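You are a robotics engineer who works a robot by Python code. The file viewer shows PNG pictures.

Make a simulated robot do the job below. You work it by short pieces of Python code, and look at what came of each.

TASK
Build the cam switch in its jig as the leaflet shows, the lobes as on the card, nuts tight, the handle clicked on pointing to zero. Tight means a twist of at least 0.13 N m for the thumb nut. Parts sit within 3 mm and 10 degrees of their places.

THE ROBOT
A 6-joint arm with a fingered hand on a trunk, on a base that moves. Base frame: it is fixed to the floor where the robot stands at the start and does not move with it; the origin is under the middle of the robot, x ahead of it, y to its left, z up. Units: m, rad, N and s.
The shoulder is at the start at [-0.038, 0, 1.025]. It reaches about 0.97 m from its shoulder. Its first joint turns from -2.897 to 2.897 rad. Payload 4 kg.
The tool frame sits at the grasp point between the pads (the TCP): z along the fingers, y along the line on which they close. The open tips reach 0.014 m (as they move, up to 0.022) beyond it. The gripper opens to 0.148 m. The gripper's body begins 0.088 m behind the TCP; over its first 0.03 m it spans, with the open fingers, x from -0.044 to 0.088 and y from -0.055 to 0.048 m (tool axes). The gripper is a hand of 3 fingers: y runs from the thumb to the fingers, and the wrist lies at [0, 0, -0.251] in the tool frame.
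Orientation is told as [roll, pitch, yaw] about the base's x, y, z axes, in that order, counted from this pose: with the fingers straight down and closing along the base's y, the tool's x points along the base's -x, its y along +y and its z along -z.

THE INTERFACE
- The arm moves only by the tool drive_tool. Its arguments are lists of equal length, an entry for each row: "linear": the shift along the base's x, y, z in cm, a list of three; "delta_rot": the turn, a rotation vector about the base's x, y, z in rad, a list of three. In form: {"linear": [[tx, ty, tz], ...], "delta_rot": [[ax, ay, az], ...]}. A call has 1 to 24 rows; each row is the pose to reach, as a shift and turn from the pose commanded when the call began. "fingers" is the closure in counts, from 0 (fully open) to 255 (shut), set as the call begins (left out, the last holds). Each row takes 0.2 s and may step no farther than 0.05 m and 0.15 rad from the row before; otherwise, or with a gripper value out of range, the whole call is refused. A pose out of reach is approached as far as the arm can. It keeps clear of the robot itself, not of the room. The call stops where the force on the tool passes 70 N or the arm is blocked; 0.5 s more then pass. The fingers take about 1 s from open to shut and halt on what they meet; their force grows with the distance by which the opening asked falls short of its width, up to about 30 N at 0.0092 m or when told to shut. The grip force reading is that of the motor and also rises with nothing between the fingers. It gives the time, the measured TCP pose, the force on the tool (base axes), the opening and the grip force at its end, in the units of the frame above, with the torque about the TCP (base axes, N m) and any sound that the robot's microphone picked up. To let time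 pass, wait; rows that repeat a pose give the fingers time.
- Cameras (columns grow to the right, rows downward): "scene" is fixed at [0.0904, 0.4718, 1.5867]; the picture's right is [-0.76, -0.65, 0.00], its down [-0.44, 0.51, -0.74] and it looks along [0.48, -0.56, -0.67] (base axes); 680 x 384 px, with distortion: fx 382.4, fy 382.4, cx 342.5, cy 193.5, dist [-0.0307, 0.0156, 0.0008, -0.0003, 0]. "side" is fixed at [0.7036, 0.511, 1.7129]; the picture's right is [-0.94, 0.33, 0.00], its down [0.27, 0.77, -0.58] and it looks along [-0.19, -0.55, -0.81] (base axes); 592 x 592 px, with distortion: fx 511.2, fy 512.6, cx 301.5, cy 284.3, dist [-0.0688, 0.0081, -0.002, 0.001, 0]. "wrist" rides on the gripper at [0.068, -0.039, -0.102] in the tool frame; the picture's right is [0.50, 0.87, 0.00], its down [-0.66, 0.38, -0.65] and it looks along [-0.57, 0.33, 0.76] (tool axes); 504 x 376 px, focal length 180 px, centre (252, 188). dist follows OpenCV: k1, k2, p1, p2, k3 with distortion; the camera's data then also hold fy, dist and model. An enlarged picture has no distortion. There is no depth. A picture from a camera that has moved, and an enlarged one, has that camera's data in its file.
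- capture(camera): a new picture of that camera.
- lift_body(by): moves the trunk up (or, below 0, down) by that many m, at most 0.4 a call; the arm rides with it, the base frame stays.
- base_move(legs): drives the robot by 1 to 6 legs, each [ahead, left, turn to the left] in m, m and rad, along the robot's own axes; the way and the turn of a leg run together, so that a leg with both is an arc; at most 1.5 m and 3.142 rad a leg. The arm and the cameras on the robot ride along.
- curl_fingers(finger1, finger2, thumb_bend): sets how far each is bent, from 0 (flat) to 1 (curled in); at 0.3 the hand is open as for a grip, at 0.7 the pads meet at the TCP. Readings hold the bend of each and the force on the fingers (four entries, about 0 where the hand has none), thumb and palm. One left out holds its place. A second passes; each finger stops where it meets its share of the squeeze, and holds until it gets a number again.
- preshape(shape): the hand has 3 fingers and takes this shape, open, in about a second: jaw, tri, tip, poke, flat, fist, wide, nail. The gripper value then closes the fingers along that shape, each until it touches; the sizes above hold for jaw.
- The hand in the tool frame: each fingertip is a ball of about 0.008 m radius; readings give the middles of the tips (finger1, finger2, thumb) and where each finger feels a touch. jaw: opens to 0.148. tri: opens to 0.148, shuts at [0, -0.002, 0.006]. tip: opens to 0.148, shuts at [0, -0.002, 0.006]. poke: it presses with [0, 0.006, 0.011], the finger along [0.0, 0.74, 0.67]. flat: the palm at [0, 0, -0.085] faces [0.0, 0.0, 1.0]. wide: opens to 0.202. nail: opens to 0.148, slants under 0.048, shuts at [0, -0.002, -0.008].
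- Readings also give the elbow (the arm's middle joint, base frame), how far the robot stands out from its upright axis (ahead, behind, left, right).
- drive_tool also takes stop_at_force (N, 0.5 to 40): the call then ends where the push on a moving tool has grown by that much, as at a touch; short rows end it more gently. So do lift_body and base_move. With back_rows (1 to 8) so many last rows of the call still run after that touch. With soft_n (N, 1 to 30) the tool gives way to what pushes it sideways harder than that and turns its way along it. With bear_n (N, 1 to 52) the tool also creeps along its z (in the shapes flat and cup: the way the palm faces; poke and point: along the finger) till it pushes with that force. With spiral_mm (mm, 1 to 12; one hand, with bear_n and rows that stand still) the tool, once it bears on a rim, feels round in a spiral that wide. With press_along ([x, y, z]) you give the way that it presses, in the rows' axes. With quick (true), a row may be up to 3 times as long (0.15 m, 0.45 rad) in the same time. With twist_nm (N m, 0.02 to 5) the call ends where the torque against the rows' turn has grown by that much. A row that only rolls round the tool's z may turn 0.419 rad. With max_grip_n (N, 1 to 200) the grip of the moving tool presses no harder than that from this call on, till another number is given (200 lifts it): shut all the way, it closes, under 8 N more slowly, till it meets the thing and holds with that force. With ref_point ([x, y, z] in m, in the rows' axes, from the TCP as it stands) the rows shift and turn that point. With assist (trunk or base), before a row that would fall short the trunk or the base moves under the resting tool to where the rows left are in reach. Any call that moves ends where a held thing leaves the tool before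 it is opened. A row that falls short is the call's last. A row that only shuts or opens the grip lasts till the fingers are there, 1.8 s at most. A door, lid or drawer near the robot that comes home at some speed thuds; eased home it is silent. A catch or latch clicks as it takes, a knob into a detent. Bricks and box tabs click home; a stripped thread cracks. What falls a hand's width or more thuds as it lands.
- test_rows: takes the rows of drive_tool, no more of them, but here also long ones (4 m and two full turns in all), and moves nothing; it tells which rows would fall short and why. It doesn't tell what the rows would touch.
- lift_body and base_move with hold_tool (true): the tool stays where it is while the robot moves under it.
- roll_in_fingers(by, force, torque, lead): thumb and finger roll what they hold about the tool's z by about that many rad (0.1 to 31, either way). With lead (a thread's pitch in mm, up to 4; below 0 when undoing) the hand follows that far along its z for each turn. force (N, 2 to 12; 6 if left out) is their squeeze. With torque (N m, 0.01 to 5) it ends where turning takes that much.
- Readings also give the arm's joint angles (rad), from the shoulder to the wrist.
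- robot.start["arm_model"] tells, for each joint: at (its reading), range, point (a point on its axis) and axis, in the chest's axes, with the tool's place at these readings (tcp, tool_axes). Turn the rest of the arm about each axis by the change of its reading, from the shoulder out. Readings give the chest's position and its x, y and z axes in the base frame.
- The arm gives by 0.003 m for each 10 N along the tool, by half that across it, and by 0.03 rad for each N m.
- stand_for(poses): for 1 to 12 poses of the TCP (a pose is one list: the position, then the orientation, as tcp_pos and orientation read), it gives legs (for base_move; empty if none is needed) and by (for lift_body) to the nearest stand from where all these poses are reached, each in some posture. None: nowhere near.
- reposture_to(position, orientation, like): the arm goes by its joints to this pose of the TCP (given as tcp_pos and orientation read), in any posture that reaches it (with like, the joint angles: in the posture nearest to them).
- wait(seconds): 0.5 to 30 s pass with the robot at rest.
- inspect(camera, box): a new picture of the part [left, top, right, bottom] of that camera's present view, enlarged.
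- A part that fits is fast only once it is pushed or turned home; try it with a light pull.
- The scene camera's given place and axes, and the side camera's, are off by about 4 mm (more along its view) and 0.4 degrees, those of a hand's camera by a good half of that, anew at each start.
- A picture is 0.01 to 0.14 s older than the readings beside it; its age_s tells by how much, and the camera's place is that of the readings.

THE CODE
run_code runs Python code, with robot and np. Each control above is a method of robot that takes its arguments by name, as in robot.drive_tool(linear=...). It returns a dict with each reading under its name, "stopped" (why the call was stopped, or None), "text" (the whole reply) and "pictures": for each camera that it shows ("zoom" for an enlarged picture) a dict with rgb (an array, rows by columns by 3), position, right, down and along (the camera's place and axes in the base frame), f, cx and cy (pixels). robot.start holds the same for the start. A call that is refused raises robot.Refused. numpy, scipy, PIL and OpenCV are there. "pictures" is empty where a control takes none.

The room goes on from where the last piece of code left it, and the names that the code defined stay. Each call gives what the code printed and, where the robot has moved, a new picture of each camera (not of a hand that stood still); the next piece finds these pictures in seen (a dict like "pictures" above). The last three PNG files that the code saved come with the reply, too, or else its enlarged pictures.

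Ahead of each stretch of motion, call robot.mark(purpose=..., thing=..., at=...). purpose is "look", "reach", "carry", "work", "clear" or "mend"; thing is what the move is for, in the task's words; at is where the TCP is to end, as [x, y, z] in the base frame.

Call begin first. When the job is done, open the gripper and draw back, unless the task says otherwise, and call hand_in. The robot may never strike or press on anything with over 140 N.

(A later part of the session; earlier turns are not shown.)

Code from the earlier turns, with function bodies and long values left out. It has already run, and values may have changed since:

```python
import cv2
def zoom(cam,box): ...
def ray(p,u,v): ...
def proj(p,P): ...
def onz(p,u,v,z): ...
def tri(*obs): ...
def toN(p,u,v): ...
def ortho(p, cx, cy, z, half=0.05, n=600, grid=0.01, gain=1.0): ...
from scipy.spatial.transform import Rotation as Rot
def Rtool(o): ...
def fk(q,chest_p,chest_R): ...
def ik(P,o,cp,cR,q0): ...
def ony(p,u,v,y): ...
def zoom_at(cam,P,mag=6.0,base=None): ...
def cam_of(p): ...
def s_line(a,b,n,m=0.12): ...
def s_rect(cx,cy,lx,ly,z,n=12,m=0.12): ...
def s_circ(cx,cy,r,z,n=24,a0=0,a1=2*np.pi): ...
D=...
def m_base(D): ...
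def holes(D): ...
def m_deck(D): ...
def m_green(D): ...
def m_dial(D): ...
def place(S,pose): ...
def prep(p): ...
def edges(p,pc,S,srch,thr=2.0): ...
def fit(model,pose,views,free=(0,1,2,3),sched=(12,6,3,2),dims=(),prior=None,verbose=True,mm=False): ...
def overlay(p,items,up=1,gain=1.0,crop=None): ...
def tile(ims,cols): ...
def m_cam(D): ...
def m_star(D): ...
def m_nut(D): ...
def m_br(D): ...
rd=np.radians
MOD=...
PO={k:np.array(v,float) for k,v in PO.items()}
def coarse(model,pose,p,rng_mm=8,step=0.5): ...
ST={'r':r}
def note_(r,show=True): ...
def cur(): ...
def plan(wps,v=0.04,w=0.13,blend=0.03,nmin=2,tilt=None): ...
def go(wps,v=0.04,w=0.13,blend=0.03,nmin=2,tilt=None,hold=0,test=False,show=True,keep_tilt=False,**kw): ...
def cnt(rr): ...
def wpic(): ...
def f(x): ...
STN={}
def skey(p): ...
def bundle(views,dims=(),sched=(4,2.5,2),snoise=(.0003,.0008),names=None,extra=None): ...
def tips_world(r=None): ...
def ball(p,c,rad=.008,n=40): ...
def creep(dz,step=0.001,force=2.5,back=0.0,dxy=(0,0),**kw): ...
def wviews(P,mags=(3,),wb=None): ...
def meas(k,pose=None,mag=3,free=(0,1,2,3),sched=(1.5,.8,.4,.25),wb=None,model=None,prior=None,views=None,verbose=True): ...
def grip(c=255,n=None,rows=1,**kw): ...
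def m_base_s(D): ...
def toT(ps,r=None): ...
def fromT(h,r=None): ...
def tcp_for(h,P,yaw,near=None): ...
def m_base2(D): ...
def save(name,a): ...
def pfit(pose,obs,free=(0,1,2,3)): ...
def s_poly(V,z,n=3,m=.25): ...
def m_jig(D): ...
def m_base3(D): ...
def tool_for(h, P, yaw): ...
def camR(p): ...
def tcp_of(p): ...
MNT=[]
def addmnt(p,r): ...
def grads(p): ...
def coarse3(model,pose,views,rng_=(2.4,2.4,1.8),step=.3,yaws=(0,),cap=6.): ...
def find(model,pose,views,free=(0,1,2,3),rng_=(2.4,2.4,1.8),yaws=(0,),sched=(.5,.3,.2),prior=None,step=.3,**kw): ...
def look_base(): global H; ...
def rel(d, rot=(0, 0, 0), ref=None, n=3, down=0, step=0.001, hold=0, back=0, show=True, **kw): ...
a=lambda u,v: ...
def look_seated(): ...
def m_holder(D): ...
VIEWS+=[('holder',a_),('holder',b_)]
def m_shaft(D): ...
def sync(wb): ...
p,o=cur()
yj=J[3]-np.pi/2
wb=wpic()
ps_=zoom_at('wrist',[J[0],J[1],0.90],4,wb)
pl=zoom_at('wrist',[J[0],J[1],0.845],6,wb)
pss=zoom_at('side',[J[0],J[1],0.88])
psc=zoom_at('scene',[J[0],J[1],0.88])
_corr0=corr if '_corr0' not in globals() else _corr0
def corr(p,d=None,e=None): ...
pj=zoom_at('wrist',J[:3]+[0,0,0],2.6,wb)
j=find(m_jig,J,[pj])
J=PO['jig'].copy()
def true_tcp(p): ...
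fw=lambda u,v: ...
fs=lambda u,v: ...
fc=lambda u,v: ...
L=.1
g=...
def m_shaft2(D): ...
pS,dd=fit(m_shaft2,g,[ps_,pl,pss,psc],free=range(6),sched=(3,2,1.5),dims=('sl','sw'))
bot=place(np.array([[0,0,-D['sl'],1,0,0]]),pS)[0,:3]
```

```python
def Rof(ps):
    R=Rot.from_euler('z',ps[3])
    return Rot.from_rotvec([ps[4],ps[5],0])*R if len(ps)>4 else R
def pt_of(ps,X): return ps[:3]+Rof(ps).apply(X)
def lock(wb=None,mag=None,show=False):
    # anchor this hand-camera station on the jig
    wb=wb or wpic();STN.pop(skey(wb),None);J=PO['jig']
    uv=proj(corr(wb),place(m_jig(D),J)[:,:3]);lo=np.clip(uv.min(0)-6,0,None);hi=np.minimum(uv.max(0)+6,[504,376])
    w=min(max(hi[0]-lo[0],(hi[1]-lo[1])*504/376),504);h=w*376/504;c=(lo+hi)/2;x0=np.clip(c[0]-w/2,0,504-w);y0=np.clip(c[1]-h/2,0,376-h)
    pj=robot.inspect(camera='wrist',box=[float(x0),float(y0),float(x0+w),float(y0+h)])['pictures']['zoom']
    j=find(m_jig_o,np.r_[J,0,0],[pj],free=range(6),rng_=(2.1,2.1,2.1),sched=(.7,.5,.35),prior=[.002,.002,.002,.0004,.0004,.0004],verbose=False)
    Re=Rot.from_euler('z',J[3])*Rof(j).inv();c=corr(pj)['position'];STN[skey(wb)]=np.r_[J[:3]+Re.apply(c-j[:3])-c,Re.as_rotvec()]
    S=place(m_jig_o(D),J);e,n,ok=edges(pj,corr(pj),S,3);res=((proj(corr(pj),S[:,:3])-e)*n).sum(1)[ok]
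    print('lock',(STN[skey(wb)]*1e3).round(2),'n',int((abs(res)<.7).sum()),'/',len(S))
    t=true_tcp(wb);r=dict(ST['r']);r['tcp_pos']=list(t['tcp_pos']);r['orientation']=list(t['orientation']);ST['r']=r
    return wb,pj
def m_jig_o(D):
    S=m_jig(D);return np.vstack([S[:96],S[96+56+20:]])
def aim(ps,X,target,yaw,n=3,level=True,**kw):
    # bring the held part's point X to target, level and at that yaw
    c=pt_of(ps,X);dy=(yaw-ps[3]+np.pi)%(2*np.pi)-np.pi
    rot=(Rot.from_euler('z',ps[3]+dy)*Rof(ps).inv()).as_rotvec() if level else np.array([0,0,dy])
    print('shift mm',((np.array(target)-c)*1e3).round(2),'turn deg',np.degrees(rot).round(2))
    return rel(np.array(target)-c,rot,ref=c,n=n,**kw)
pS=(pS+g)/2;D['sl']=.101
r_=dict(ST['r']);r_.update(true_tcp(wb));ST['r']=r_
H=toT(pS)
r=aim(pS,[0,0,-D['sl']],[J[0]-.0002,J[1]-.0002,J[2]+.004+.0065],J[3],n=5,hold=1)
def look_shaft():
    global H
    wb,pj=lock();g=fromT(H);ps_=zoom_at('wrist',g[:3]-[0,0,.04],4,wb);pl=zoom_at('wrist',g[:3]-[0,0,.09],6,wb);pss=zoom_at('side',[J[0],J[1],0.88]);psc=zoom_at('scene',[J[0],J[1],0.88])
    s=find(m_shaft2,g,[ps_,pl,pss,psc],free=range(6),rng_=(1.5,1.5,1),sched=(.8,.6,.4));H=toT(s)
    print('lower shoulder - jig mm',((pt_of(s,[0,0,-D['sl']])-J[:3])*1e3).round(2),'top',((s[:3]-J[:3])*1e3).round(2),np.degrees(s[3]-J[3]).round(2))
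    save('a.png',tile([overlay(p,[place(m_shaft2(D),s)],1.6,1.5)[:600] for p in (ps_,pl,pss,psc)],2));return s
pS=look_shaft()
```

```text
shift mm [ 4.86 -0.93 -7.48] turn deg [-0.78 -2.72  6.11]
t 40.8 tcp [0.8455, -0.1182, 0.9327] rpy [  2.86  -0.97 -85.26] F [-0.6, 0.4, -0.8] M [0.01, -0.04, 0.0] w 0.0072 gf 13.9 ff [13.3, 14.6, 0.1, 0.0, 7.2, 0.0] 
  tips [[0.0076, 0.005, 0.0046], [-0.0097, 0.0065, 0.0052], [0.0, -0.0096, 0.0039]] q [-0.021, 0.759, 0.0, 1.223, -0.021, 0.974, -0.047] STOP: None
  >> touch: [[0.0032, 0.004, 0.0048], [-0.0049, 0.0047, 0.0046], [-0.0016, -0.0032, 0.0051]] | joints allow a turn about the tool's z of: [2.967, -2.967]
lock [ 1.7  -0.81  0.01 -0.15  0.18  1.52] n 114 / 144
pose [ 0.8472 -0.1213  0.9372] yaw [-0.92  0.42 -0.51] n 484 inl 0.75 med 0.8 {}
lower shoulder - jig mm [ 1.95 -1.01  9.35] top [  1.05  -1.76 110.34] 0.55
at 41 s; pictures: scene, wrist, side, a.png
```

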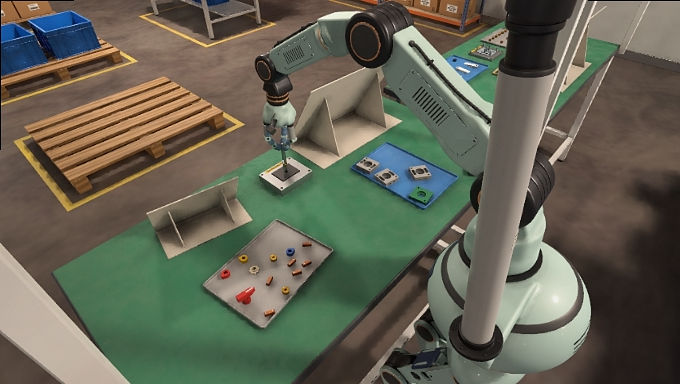

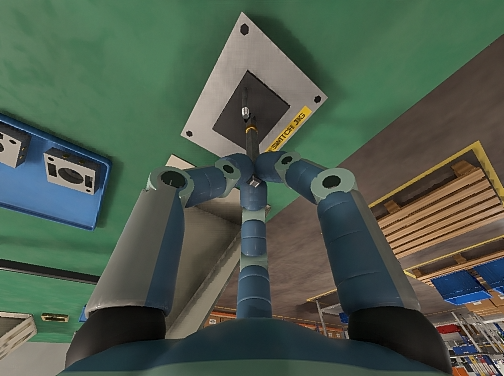

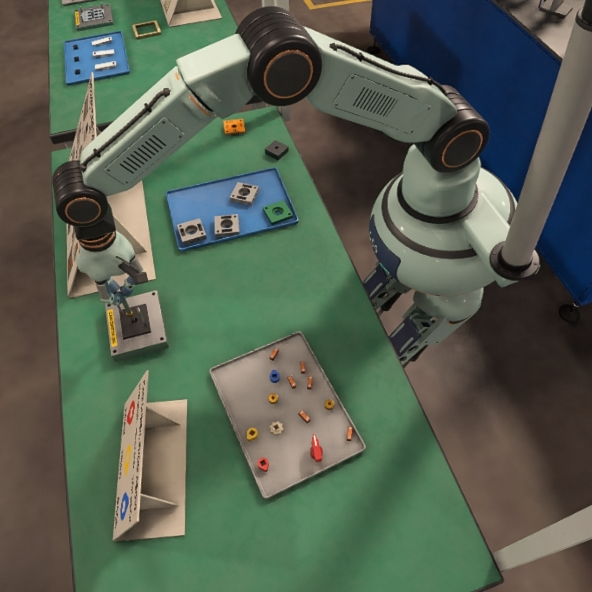

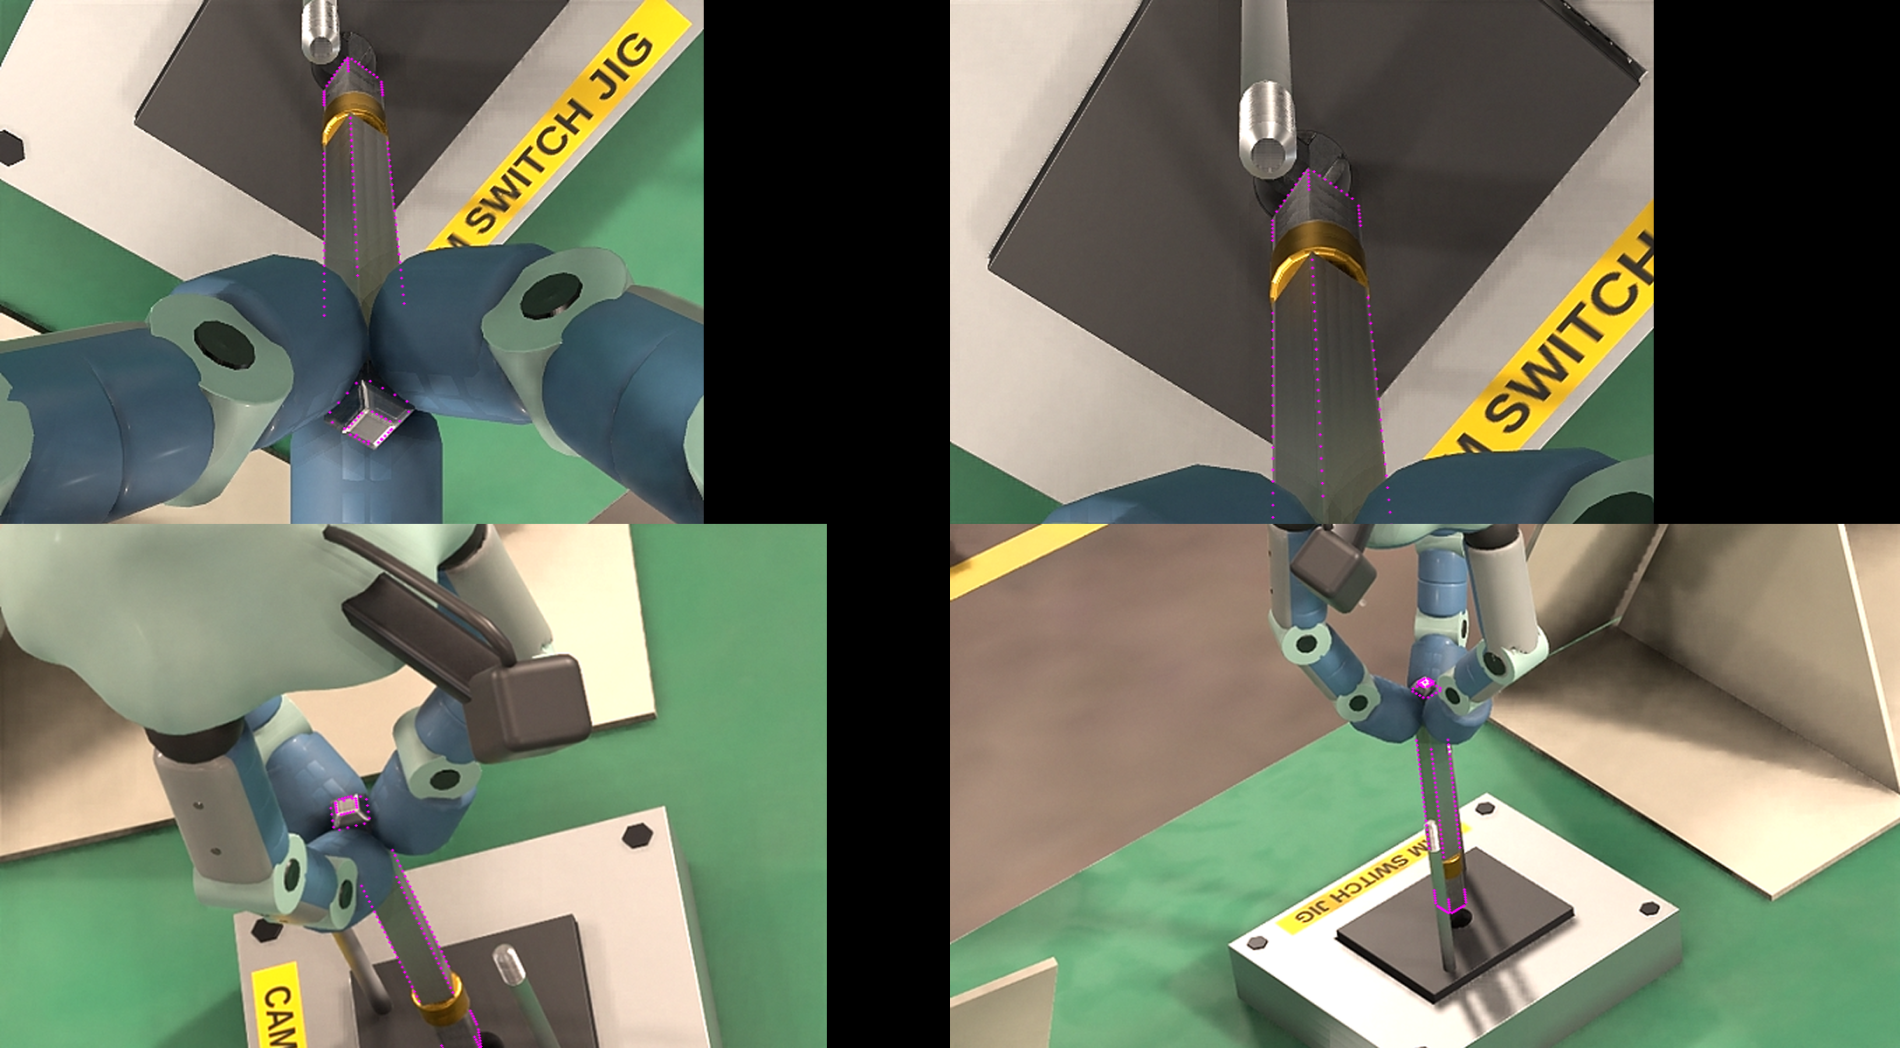

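```python
c=pt_of(pS,[0,0,-D['sl']])
r=aim(pS,[0,0,-D['sl']],[J[0]-.0001,J[1]-.0001,c[2]-.001],J[3],n=3,down=.030,step=.0015,stop_at_force=4)
pS=look_shaft()
```

```text
shift mm [-2.05  0.91 -1.  ] turn deg [-0.42  0.51 -0.55]
t 45.8 tcp [0.8453, -0.1171, 0.9029] rpy [  2.41  -1.2  -85.89] F [0.1, 0.4, -1.0] M [-0.02, 0.02, 0.02] w 0.0071 gf 13.9 ff [14.0, 15.6, 0.0, 0.1, 6.6, 0.0] 
  tips [[0.0076, 0.005, 0.0046], [-0.0097, 0.0065, 0.0052], [0.0001, -0.0091, 0.0047]] q [-0.026, 0.805, 0.0, 1.227, -0.03, 0.934, -0.026] STOP: None
  >> touch: [[0.0024, 0.0039, 0.0049], [-0.0052, 0.0038, 0.0048], [-0.0014, -0.0037, 0.0053]] | joints allow a turn about the tool's z of: [2.967, -2.967]
lock [ 0.67 -0.17 -0.36 -0.19  0.2   0.71] n 114 / 144
pose [ 0.8465 -0.1196  0.9071] yaw [-3.24  0.28  0.23] n 381 inl 0.54 med 1.7 {}
lower shoulder - jig mm [ -0.1    0.48 -20.76] top [ 3.000e-01 -2.000e-02  8.024e+01] -1.77
at 46 s; pictures: scene, wrist, side, a.png
```

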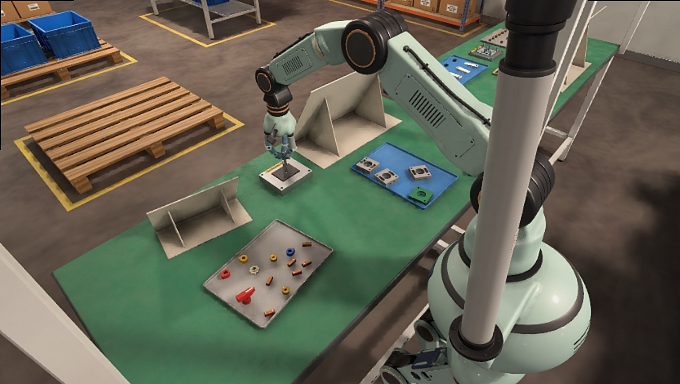

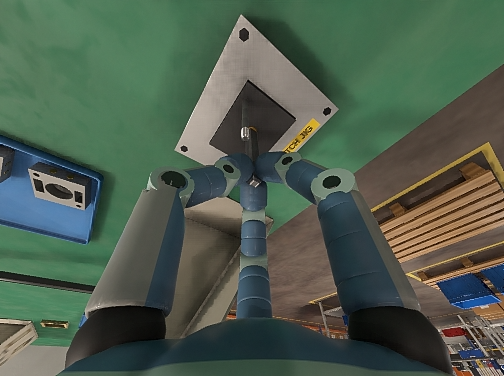

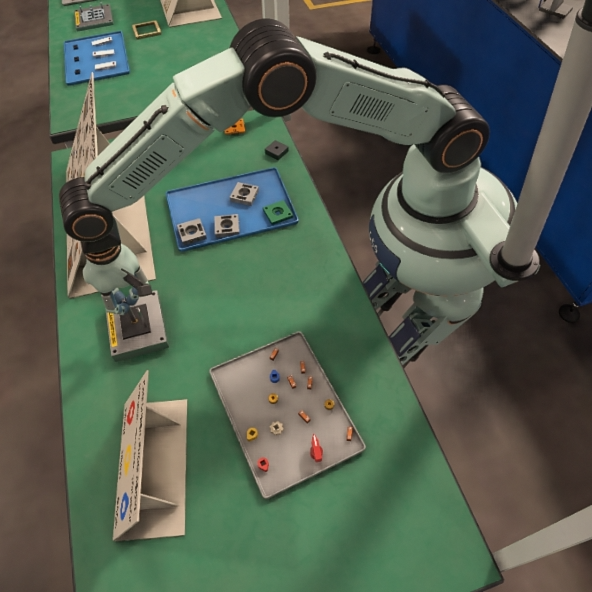

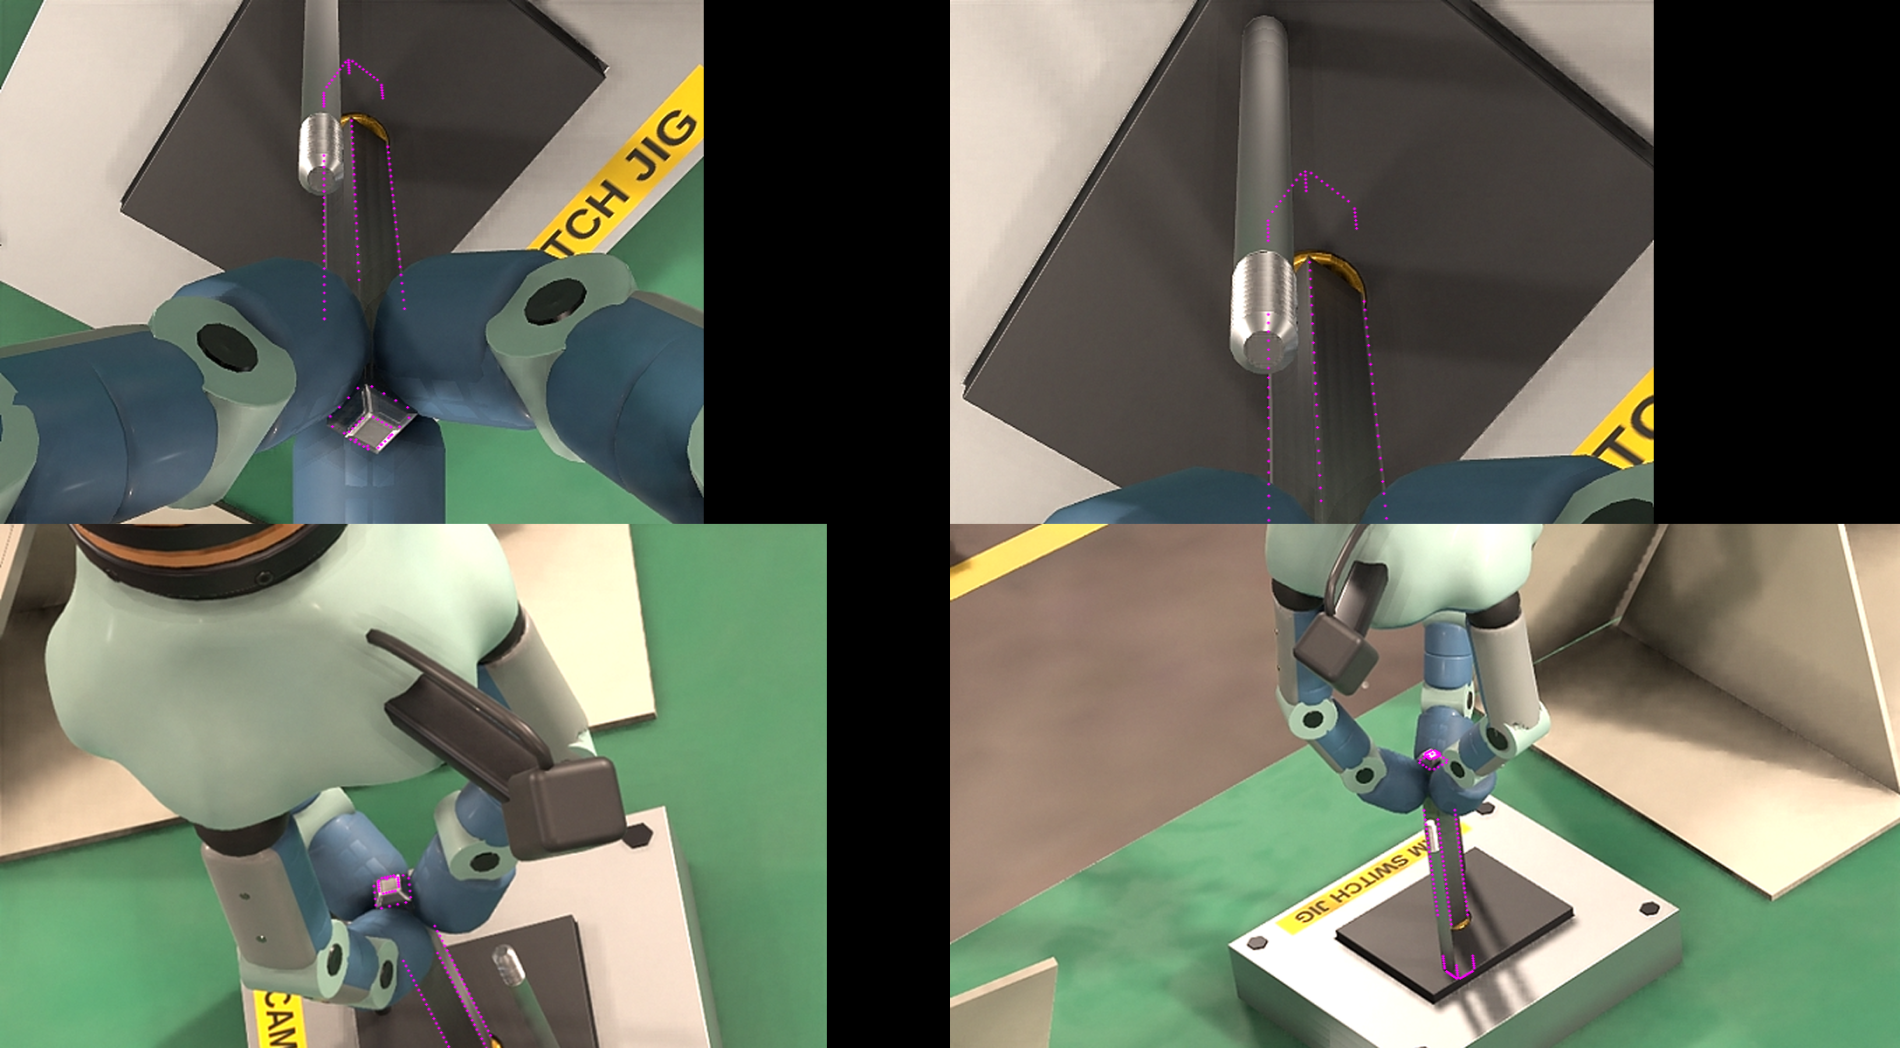

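```python
r=rel([0,0,0],n=0,down=.006,step=.0007,stop_at_force=4)
pS=look_shaft()
```

```text
t 47.4 tcp [0.8453, -0.1172, 0.9024] rpy [  2.41  -1.2  -85.89] F [-0.2, 0.8, 1.5] M [0.02, 0.02, -0.03] w 0.0071 gf 13.5 ff [14.5, 16.1, 0.1, 0.0, 6.6, 0.0] 
  tips [[0.0076, 0.005, 0.0046], [-0.0097, 0.0065, 0.0052], [0.0001, -0.0091, 0.0047]] q [-0.026, 0.806, 0.0, 1.227, -0.03, 0.932, -0.026] STOP: stopped in row 5: the force on the tool changed by as much as was asked; the commanded pose now lies on the row's line, as far along as the tool got
  >> touch: [[0.0032, 0.004, 0.0044], [-0.0049, 0.0036, 0.0054], [-0.0006, -0.0026, 0.005]] | joints allow a turn about the tool's z of: [2.967, -2.967] | stopped in row 5: the force on the tool changed by as much as was asked; the commanded pose now lies on the row's line, as far along as the tool got
lock [ 0.3   0.44 -0.31 -0.05  0.08  0.11] n 113 / 144
pose [ 0.8466 -0.1188  0.9072] yaw [-4.41 -0.71  0.34] n 379 inl 0.71 med 1.13 {}
lower shoulder - jig mm [ -0.13  -0.52 -20.6 ] top [ 0.47  0.74 80.39] -2.94
at 47 s; pictures: scene, wrist, side, a.png
```

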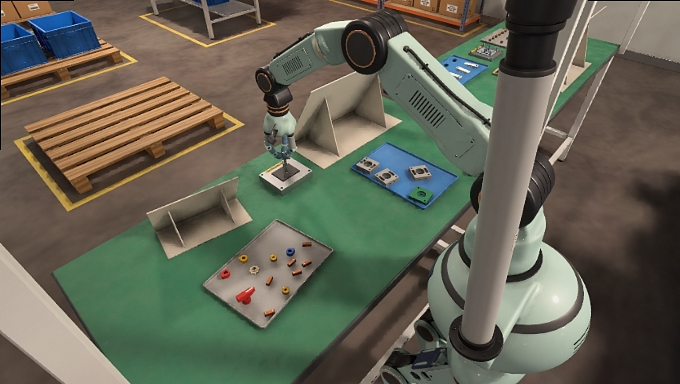

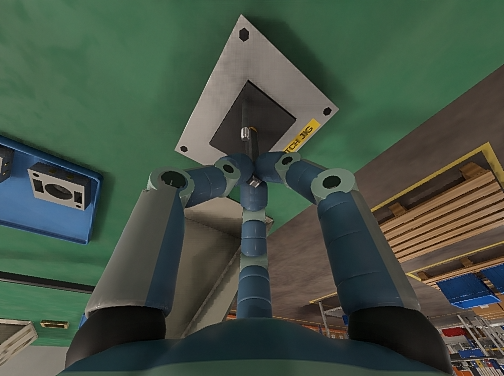

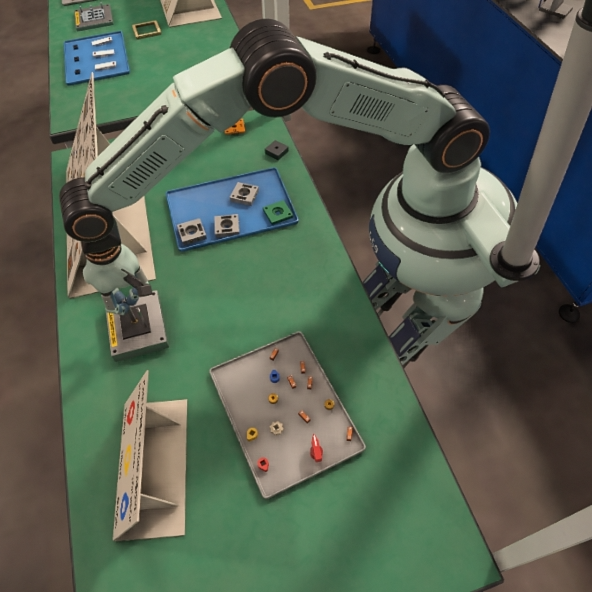

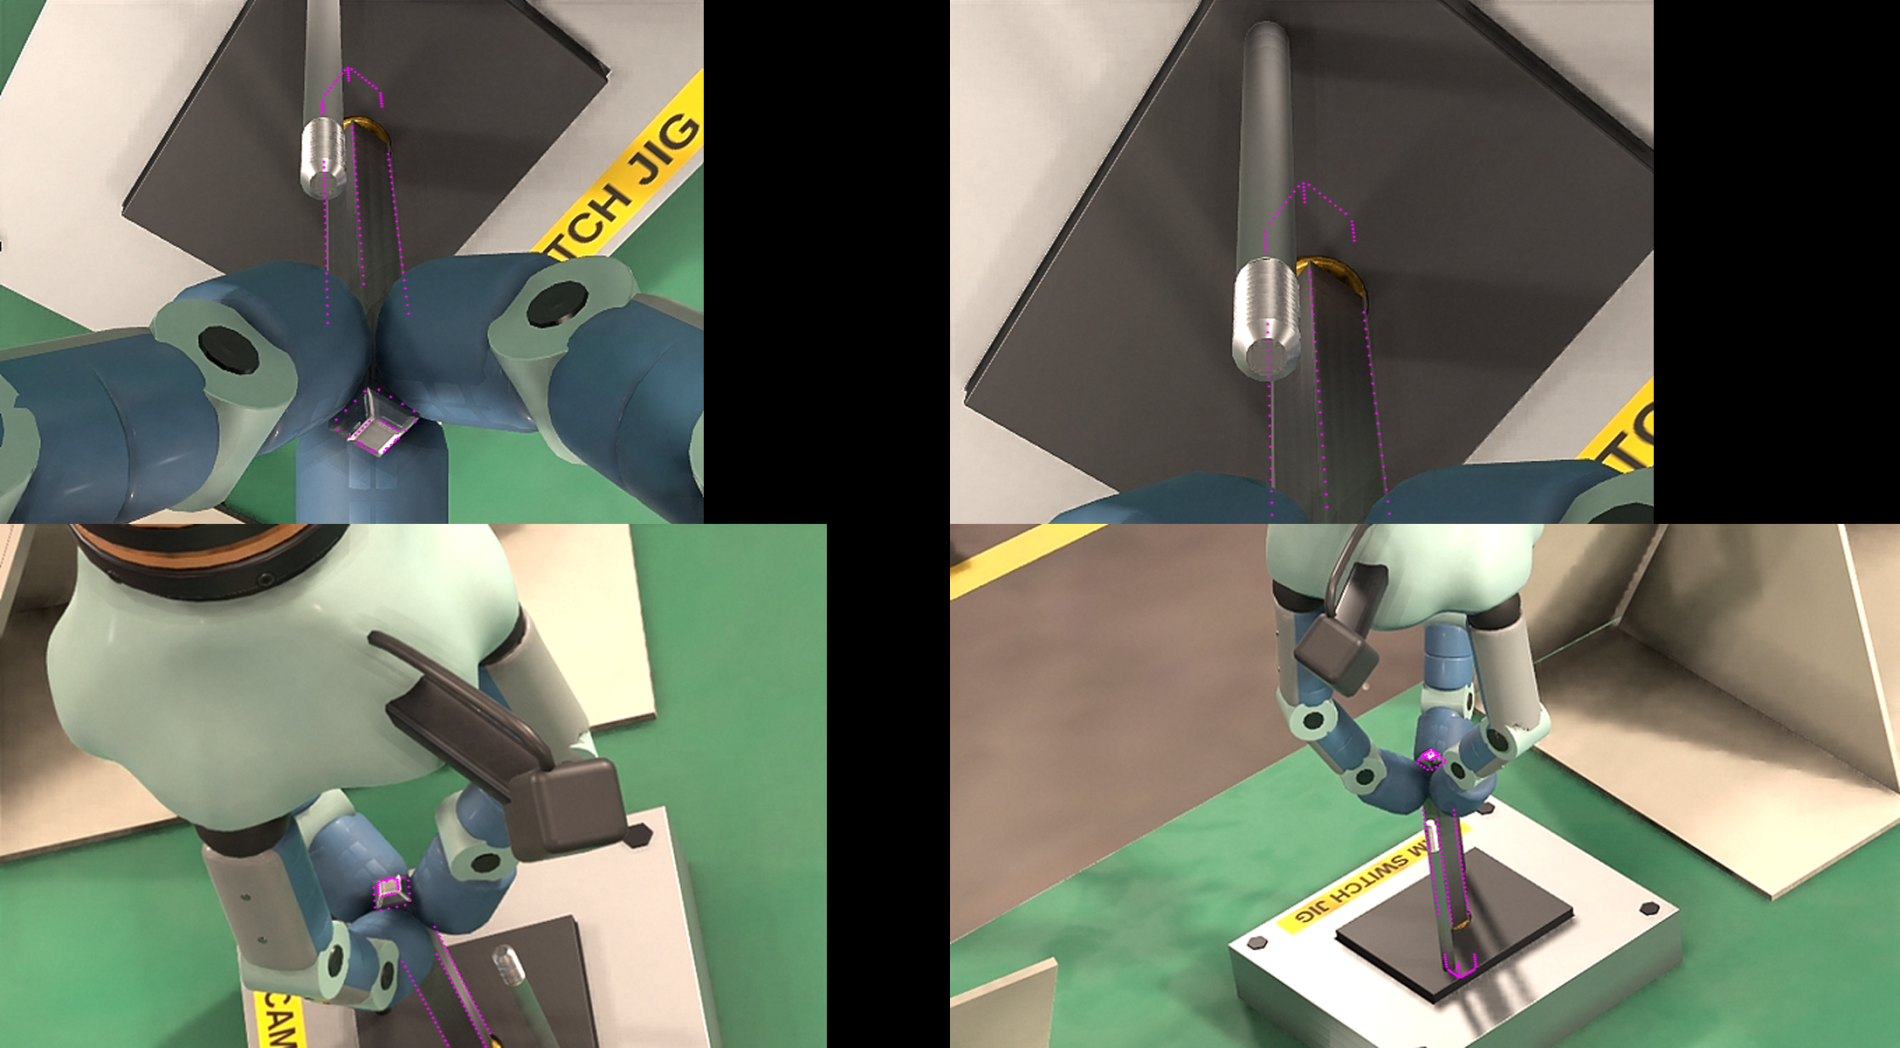

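```python
pA=[p for k,p in VIEWS if k=='deckA']
print([(cam_of(p),np.round(p['position'],2)) for p in pA])
ims=[]
for z in (0.810,0.812,0.814):
    ims+=[ortho(corr(p),0.69,-0.315,z,0.045,450,0.01,1.3) for p in (pA[0],pA[1],pA[2],pA[-1])]
save('a.png',tile(ims,4))
pw_=zoom('side',[160,160,305,260]);save('b.png',ortho(corr(pw_),0.58,-0.37,0.8202,0.16,1200,0.02,1.3))
```

```text
[('side', array([0.7 , 0.51, 1.71])), ('scene', array([0.09, 0.47, 1.59])), ('wrist', array([ 0.43, -0.5 ,  1.33])), ('wrist', array([ 0.57, -0.47,  0.99])), ('wrist', array([ 0.57, -0.46,  0.92])), ('wrist', array([ 0.33, -0.51,  1.04])), ('wrist', array([ 0.81, -0.05,  1.04]))]
at 47 s; pictures: a.png, b.png
```

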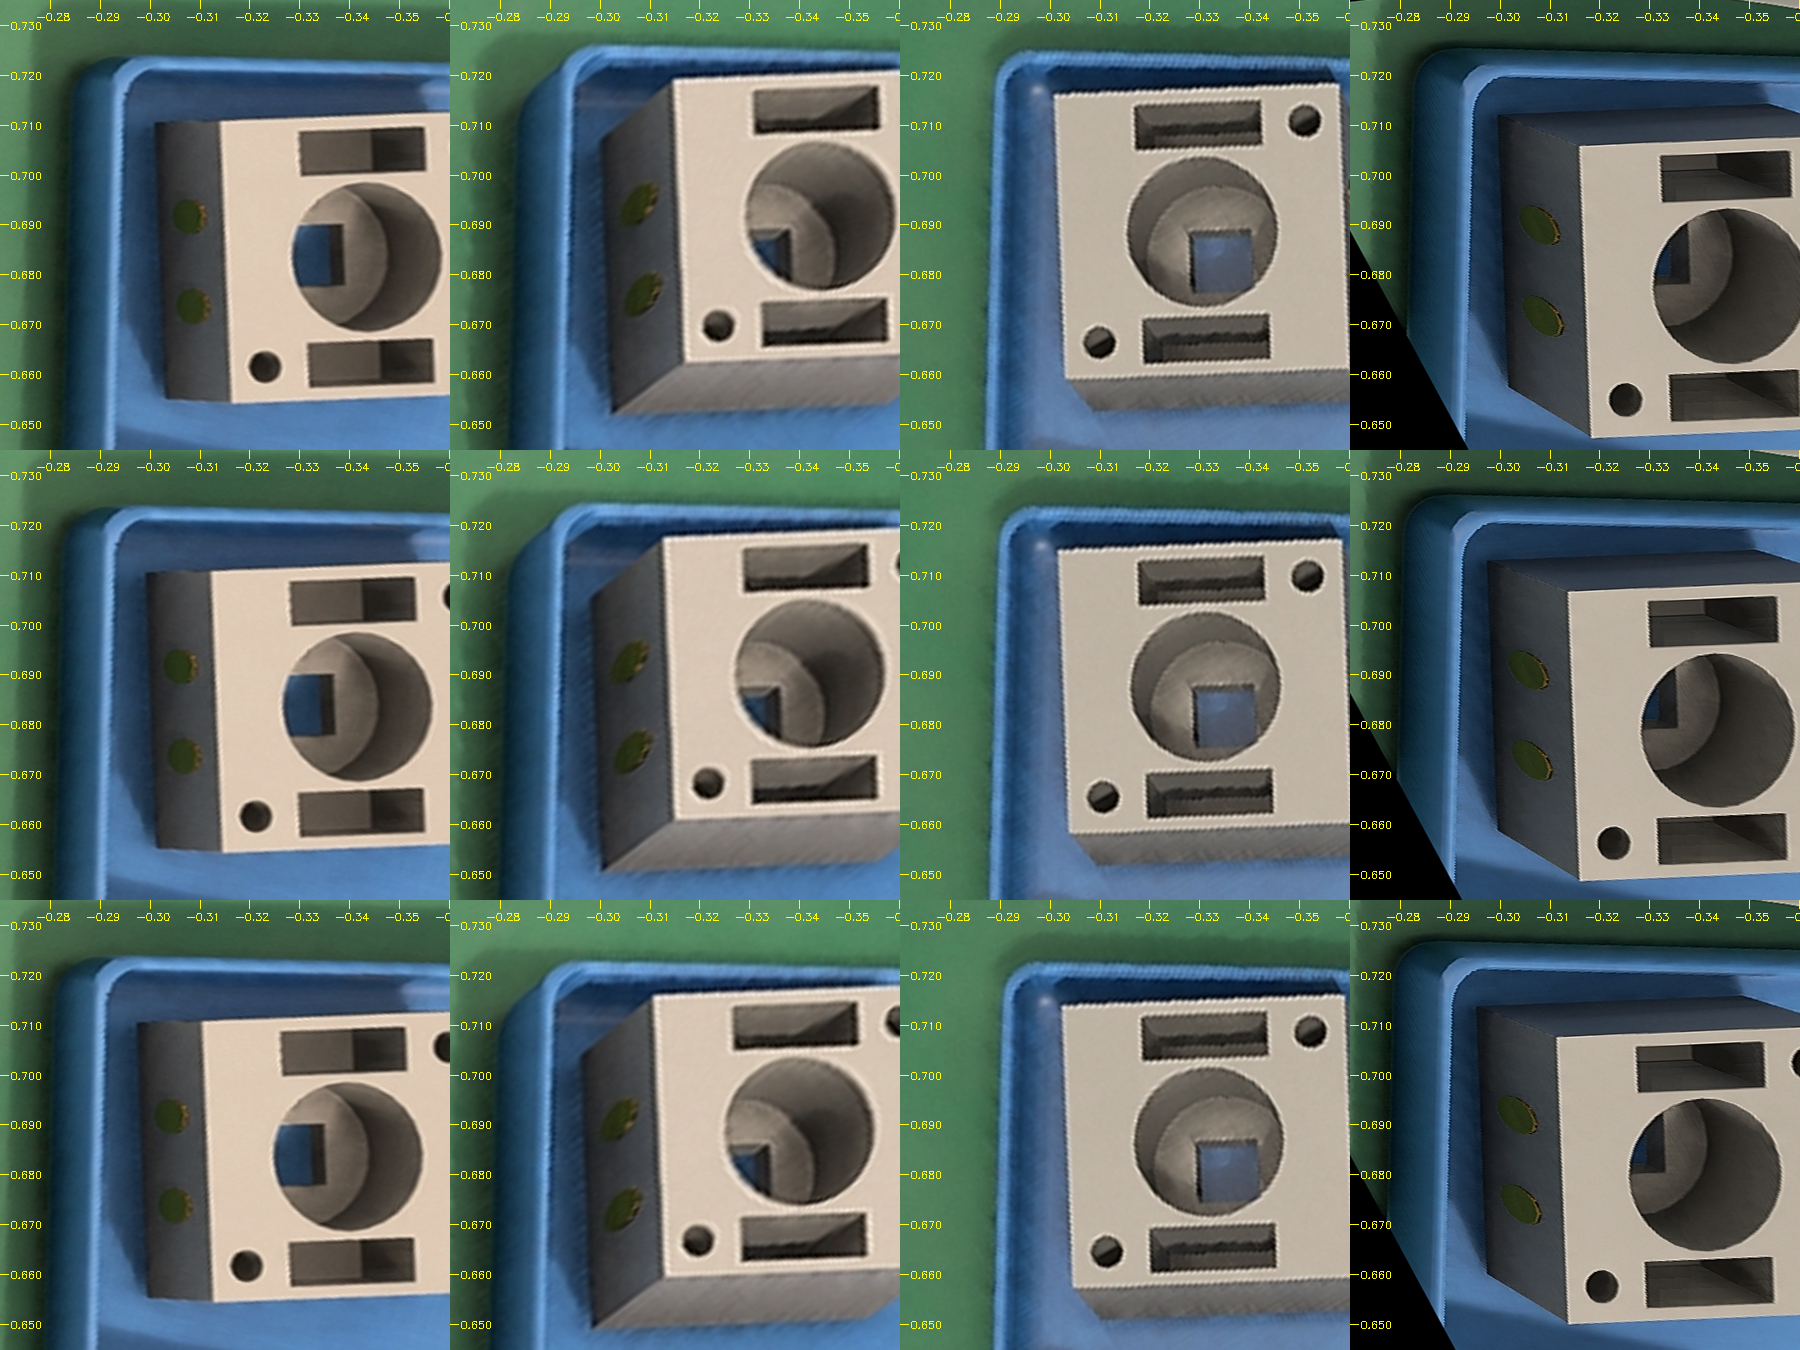

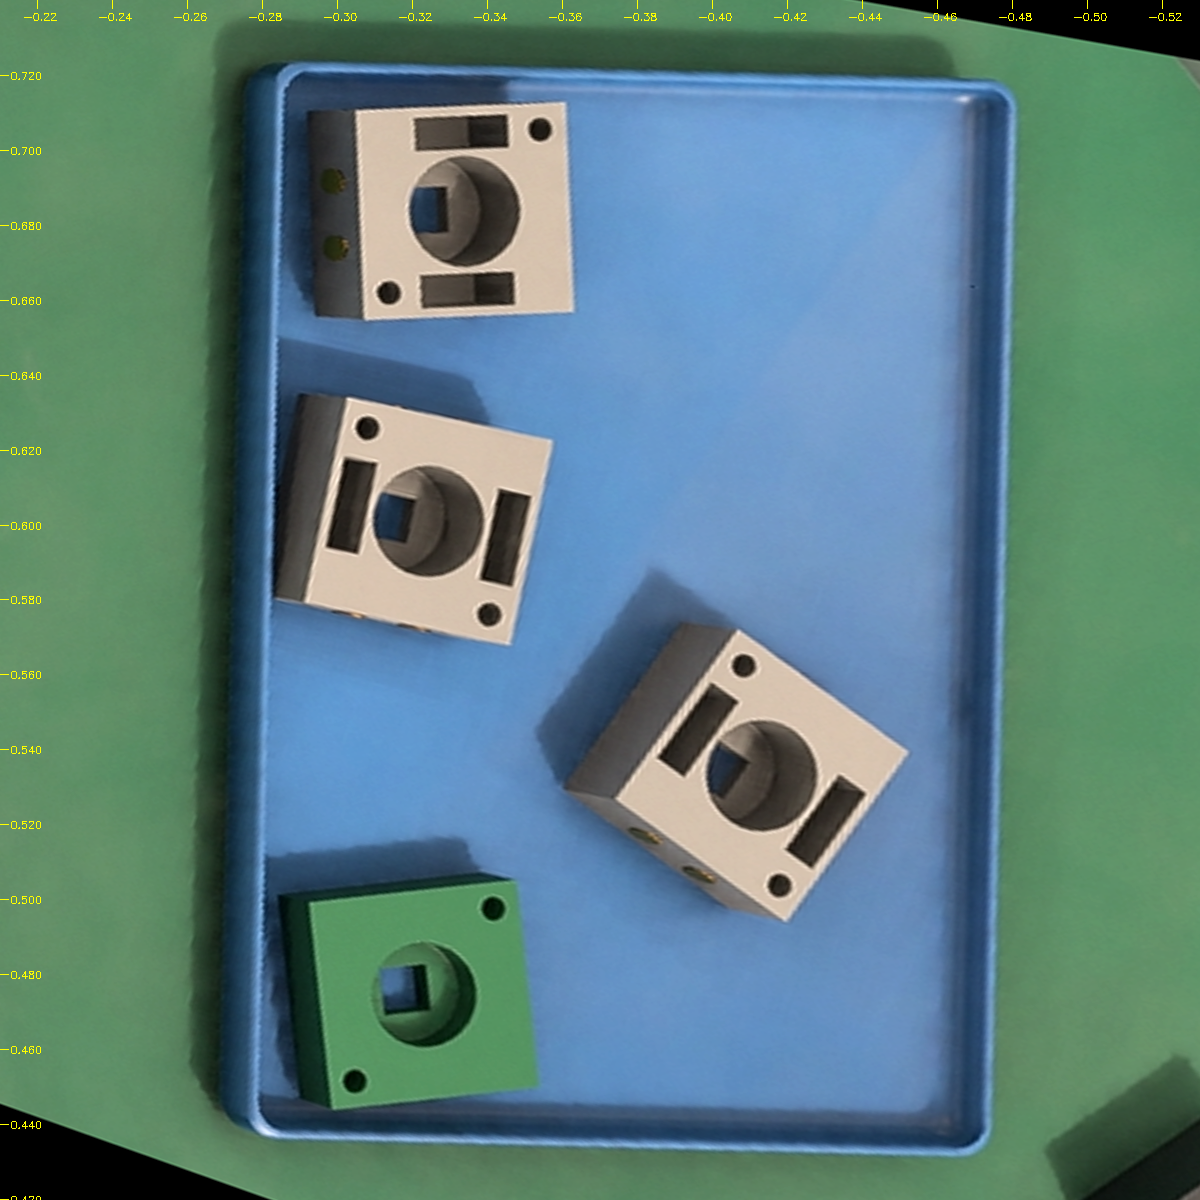

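```python
robot.mark(purpose='clear',thing='shaft',at=[0.846,-0.118,0.935])
r=grip(cnt(0.0145))
p,o=cur()
r=go([[p[0],p[1],0.932,o[2]]],v=0.015,keep_tilt=True)
def grasp_pose(ps,hy,dz,off=(0,0)):
    # TCP so that the part's top centre lies at 'off' (hand axes at zero yaw) and the tips' middles dz under its top
    return np.r_[ps[:2]-Rot.from_euler('z',hy).apply([*off,0])[:2],ps[2]-dz+.006,hy]
hy=PO['deckC'][3]-np.pi/2;G=grasp_pose(PO['deckC'],hy,.004,(0,-.002))
robot.mark(purpose='reach',thing='low deck',at=G[:3].tolist())
r=go([[p[0]-.02,p[1],0.945,o[2]],[0.68,-0.17,0.94,rd(-70)],[G[0],G[1],0.90,hy],[G[0],G[1],G[2]+.028,hy]],v=0.045,blend=[.02,.1,.04],fingers=cnt(0.048))
def look_part(k,mag=4,free=(0,1,2,3),rng_=(2.4,2.4,1.8),model=None,add=True,yaws=(0,),show=True):
    wb=wpic();addmnt(wb,ST['r']);model=model or MOD[k];v=zoom_at('wrist',PO[k][:3],mag,wb)
    ps=find(model,PO[k],[v],free=free,rng_=rng_,yaws=yaws,prior=[1,1,.0004,1]);print(k,'seen - stored mm',((ps-PO[k])[:3]*1e3).round(2),'tcp(pic)',tcp_of(wb)['tcp_pos'].round(4))
    sync(wb)
    if show: save('a.png',overlay(v,[place(model(D),ps)],1.6,1.3))
    return ps,v
ps,v=look_part('deckC',3.5)
pss=zoom_at('side',[J[0],J[1],0.865]);psc=zoom_at('scene',[J[0],J[1],0.865])
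def m_shaft3(D):
    h=D['sw']/2
    return np.vstack([s_rect(0,0,D['st'],D['st'],0,5,.2),s_rect(0,0,D['sw'],D['sw'],-D['sc'],4,.15)]+[s_line([sx*h,sy*h,-.005],[sx*h,sy*h,-.074],24,0) for sx,sy in((1,1),(-1,1),(-1,-1))])
pS=find(m_shaft3,[J[0],J[1],.9072,J[3],0,0],[pss,psc],free=range(6),sched=(1.5,1,.7));print((pS[:3]-J[:3])*1e3)
save('b.png',tile([overlay(p,[place(m_shaft3(D),pS)],1.4,1.3) for p in (pss,psc)],2))
```

```text
t 48.2 tcp [0.8448, -0.1162, 0.9015] rpy [  2.41  -1.2  -85.89] F [0.1, 0.3, 0.5] M [0.01, 0.01, -0.03] w 0.0122 gf 0.1 ff [0.2, 0.2, 0.0, 0.1, 0.0, 0.0] 
  tips [[0.0098, 0.0063, 0.0066], [-0.0131, 0.0068, 0.0049], [-0.0004, -0.0119, 0.0049]] q [-0.026, 0.806, 0.0, 1.229, -0.03, 0.93, -0.026] STOP: None
  >> mean force: [-0.28, -0.2, 1.15] | joints allow a turn about the tool's z of: [2.967, -2.967]
t 49.4 tcp [0.843, -0.1171, 0.9299] rpy [  2.41  -1.2  -85.89] F [-0.3, -0.4, 0.4] M [0.0, -0.01, -0.01] w 0.0132 gf 0.0 ff [0.0, 0.0, 0.1, 0.0, 0.0, 0.0] 
  tips [[0.0124, 0.0078, 0.0062], [-0.0131, 0.0068, 0.0049], [-0.0004, -0.0138, 0.0056]] q [-0.026, 0.763, 0.0, 1.22, -0.028, 0.981, -0.03] STOP: None
  >> joints allow a turn about the tool's z of: [2.967, -2.967]
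t 52.7 tcp [0.5341, -0.4119, 0.8521] rpy [ -0.06  -0.17 -36.1 ] F [0.4, 0.2, 0.3] M [0.01, 0.03, -0.03] w 0.0797 gf 0.1 ff [0.0, 0.0, 0.0, 0.1, 0.1, 0.0] 
  tips [[0.0407, 0.0239, 0.0062], [-0.0415, 0.0239, 0.0062], [0.0004, -0.0483, 0.0055]] q [0.703, 0.545, 0.0, 2.063, 0.199, 0.438, -1.819] STOP: None
  >> joints allow a turn about the tool's z of: [4.712, -1.222]
pose [ 0.5378 -0.4124  0.8182] yaw [54.81] n 35 inl 0.83 med 0.2 {}
deckC seen - stored mm [ 4.77  0.16 -2.13] tcp(pic) [ 0.535  -0.4124  0.8527]
pose [ 0.8467 -0.1204  0.9075] yaw [-2.72  2.02  0.72] n 209 inl 0.76 med 0.95 {}
[ 0.49751165 -0.86815689 80.62583372]
at 53 s; pictures: scene, wrist, side, a.png, b.png
```

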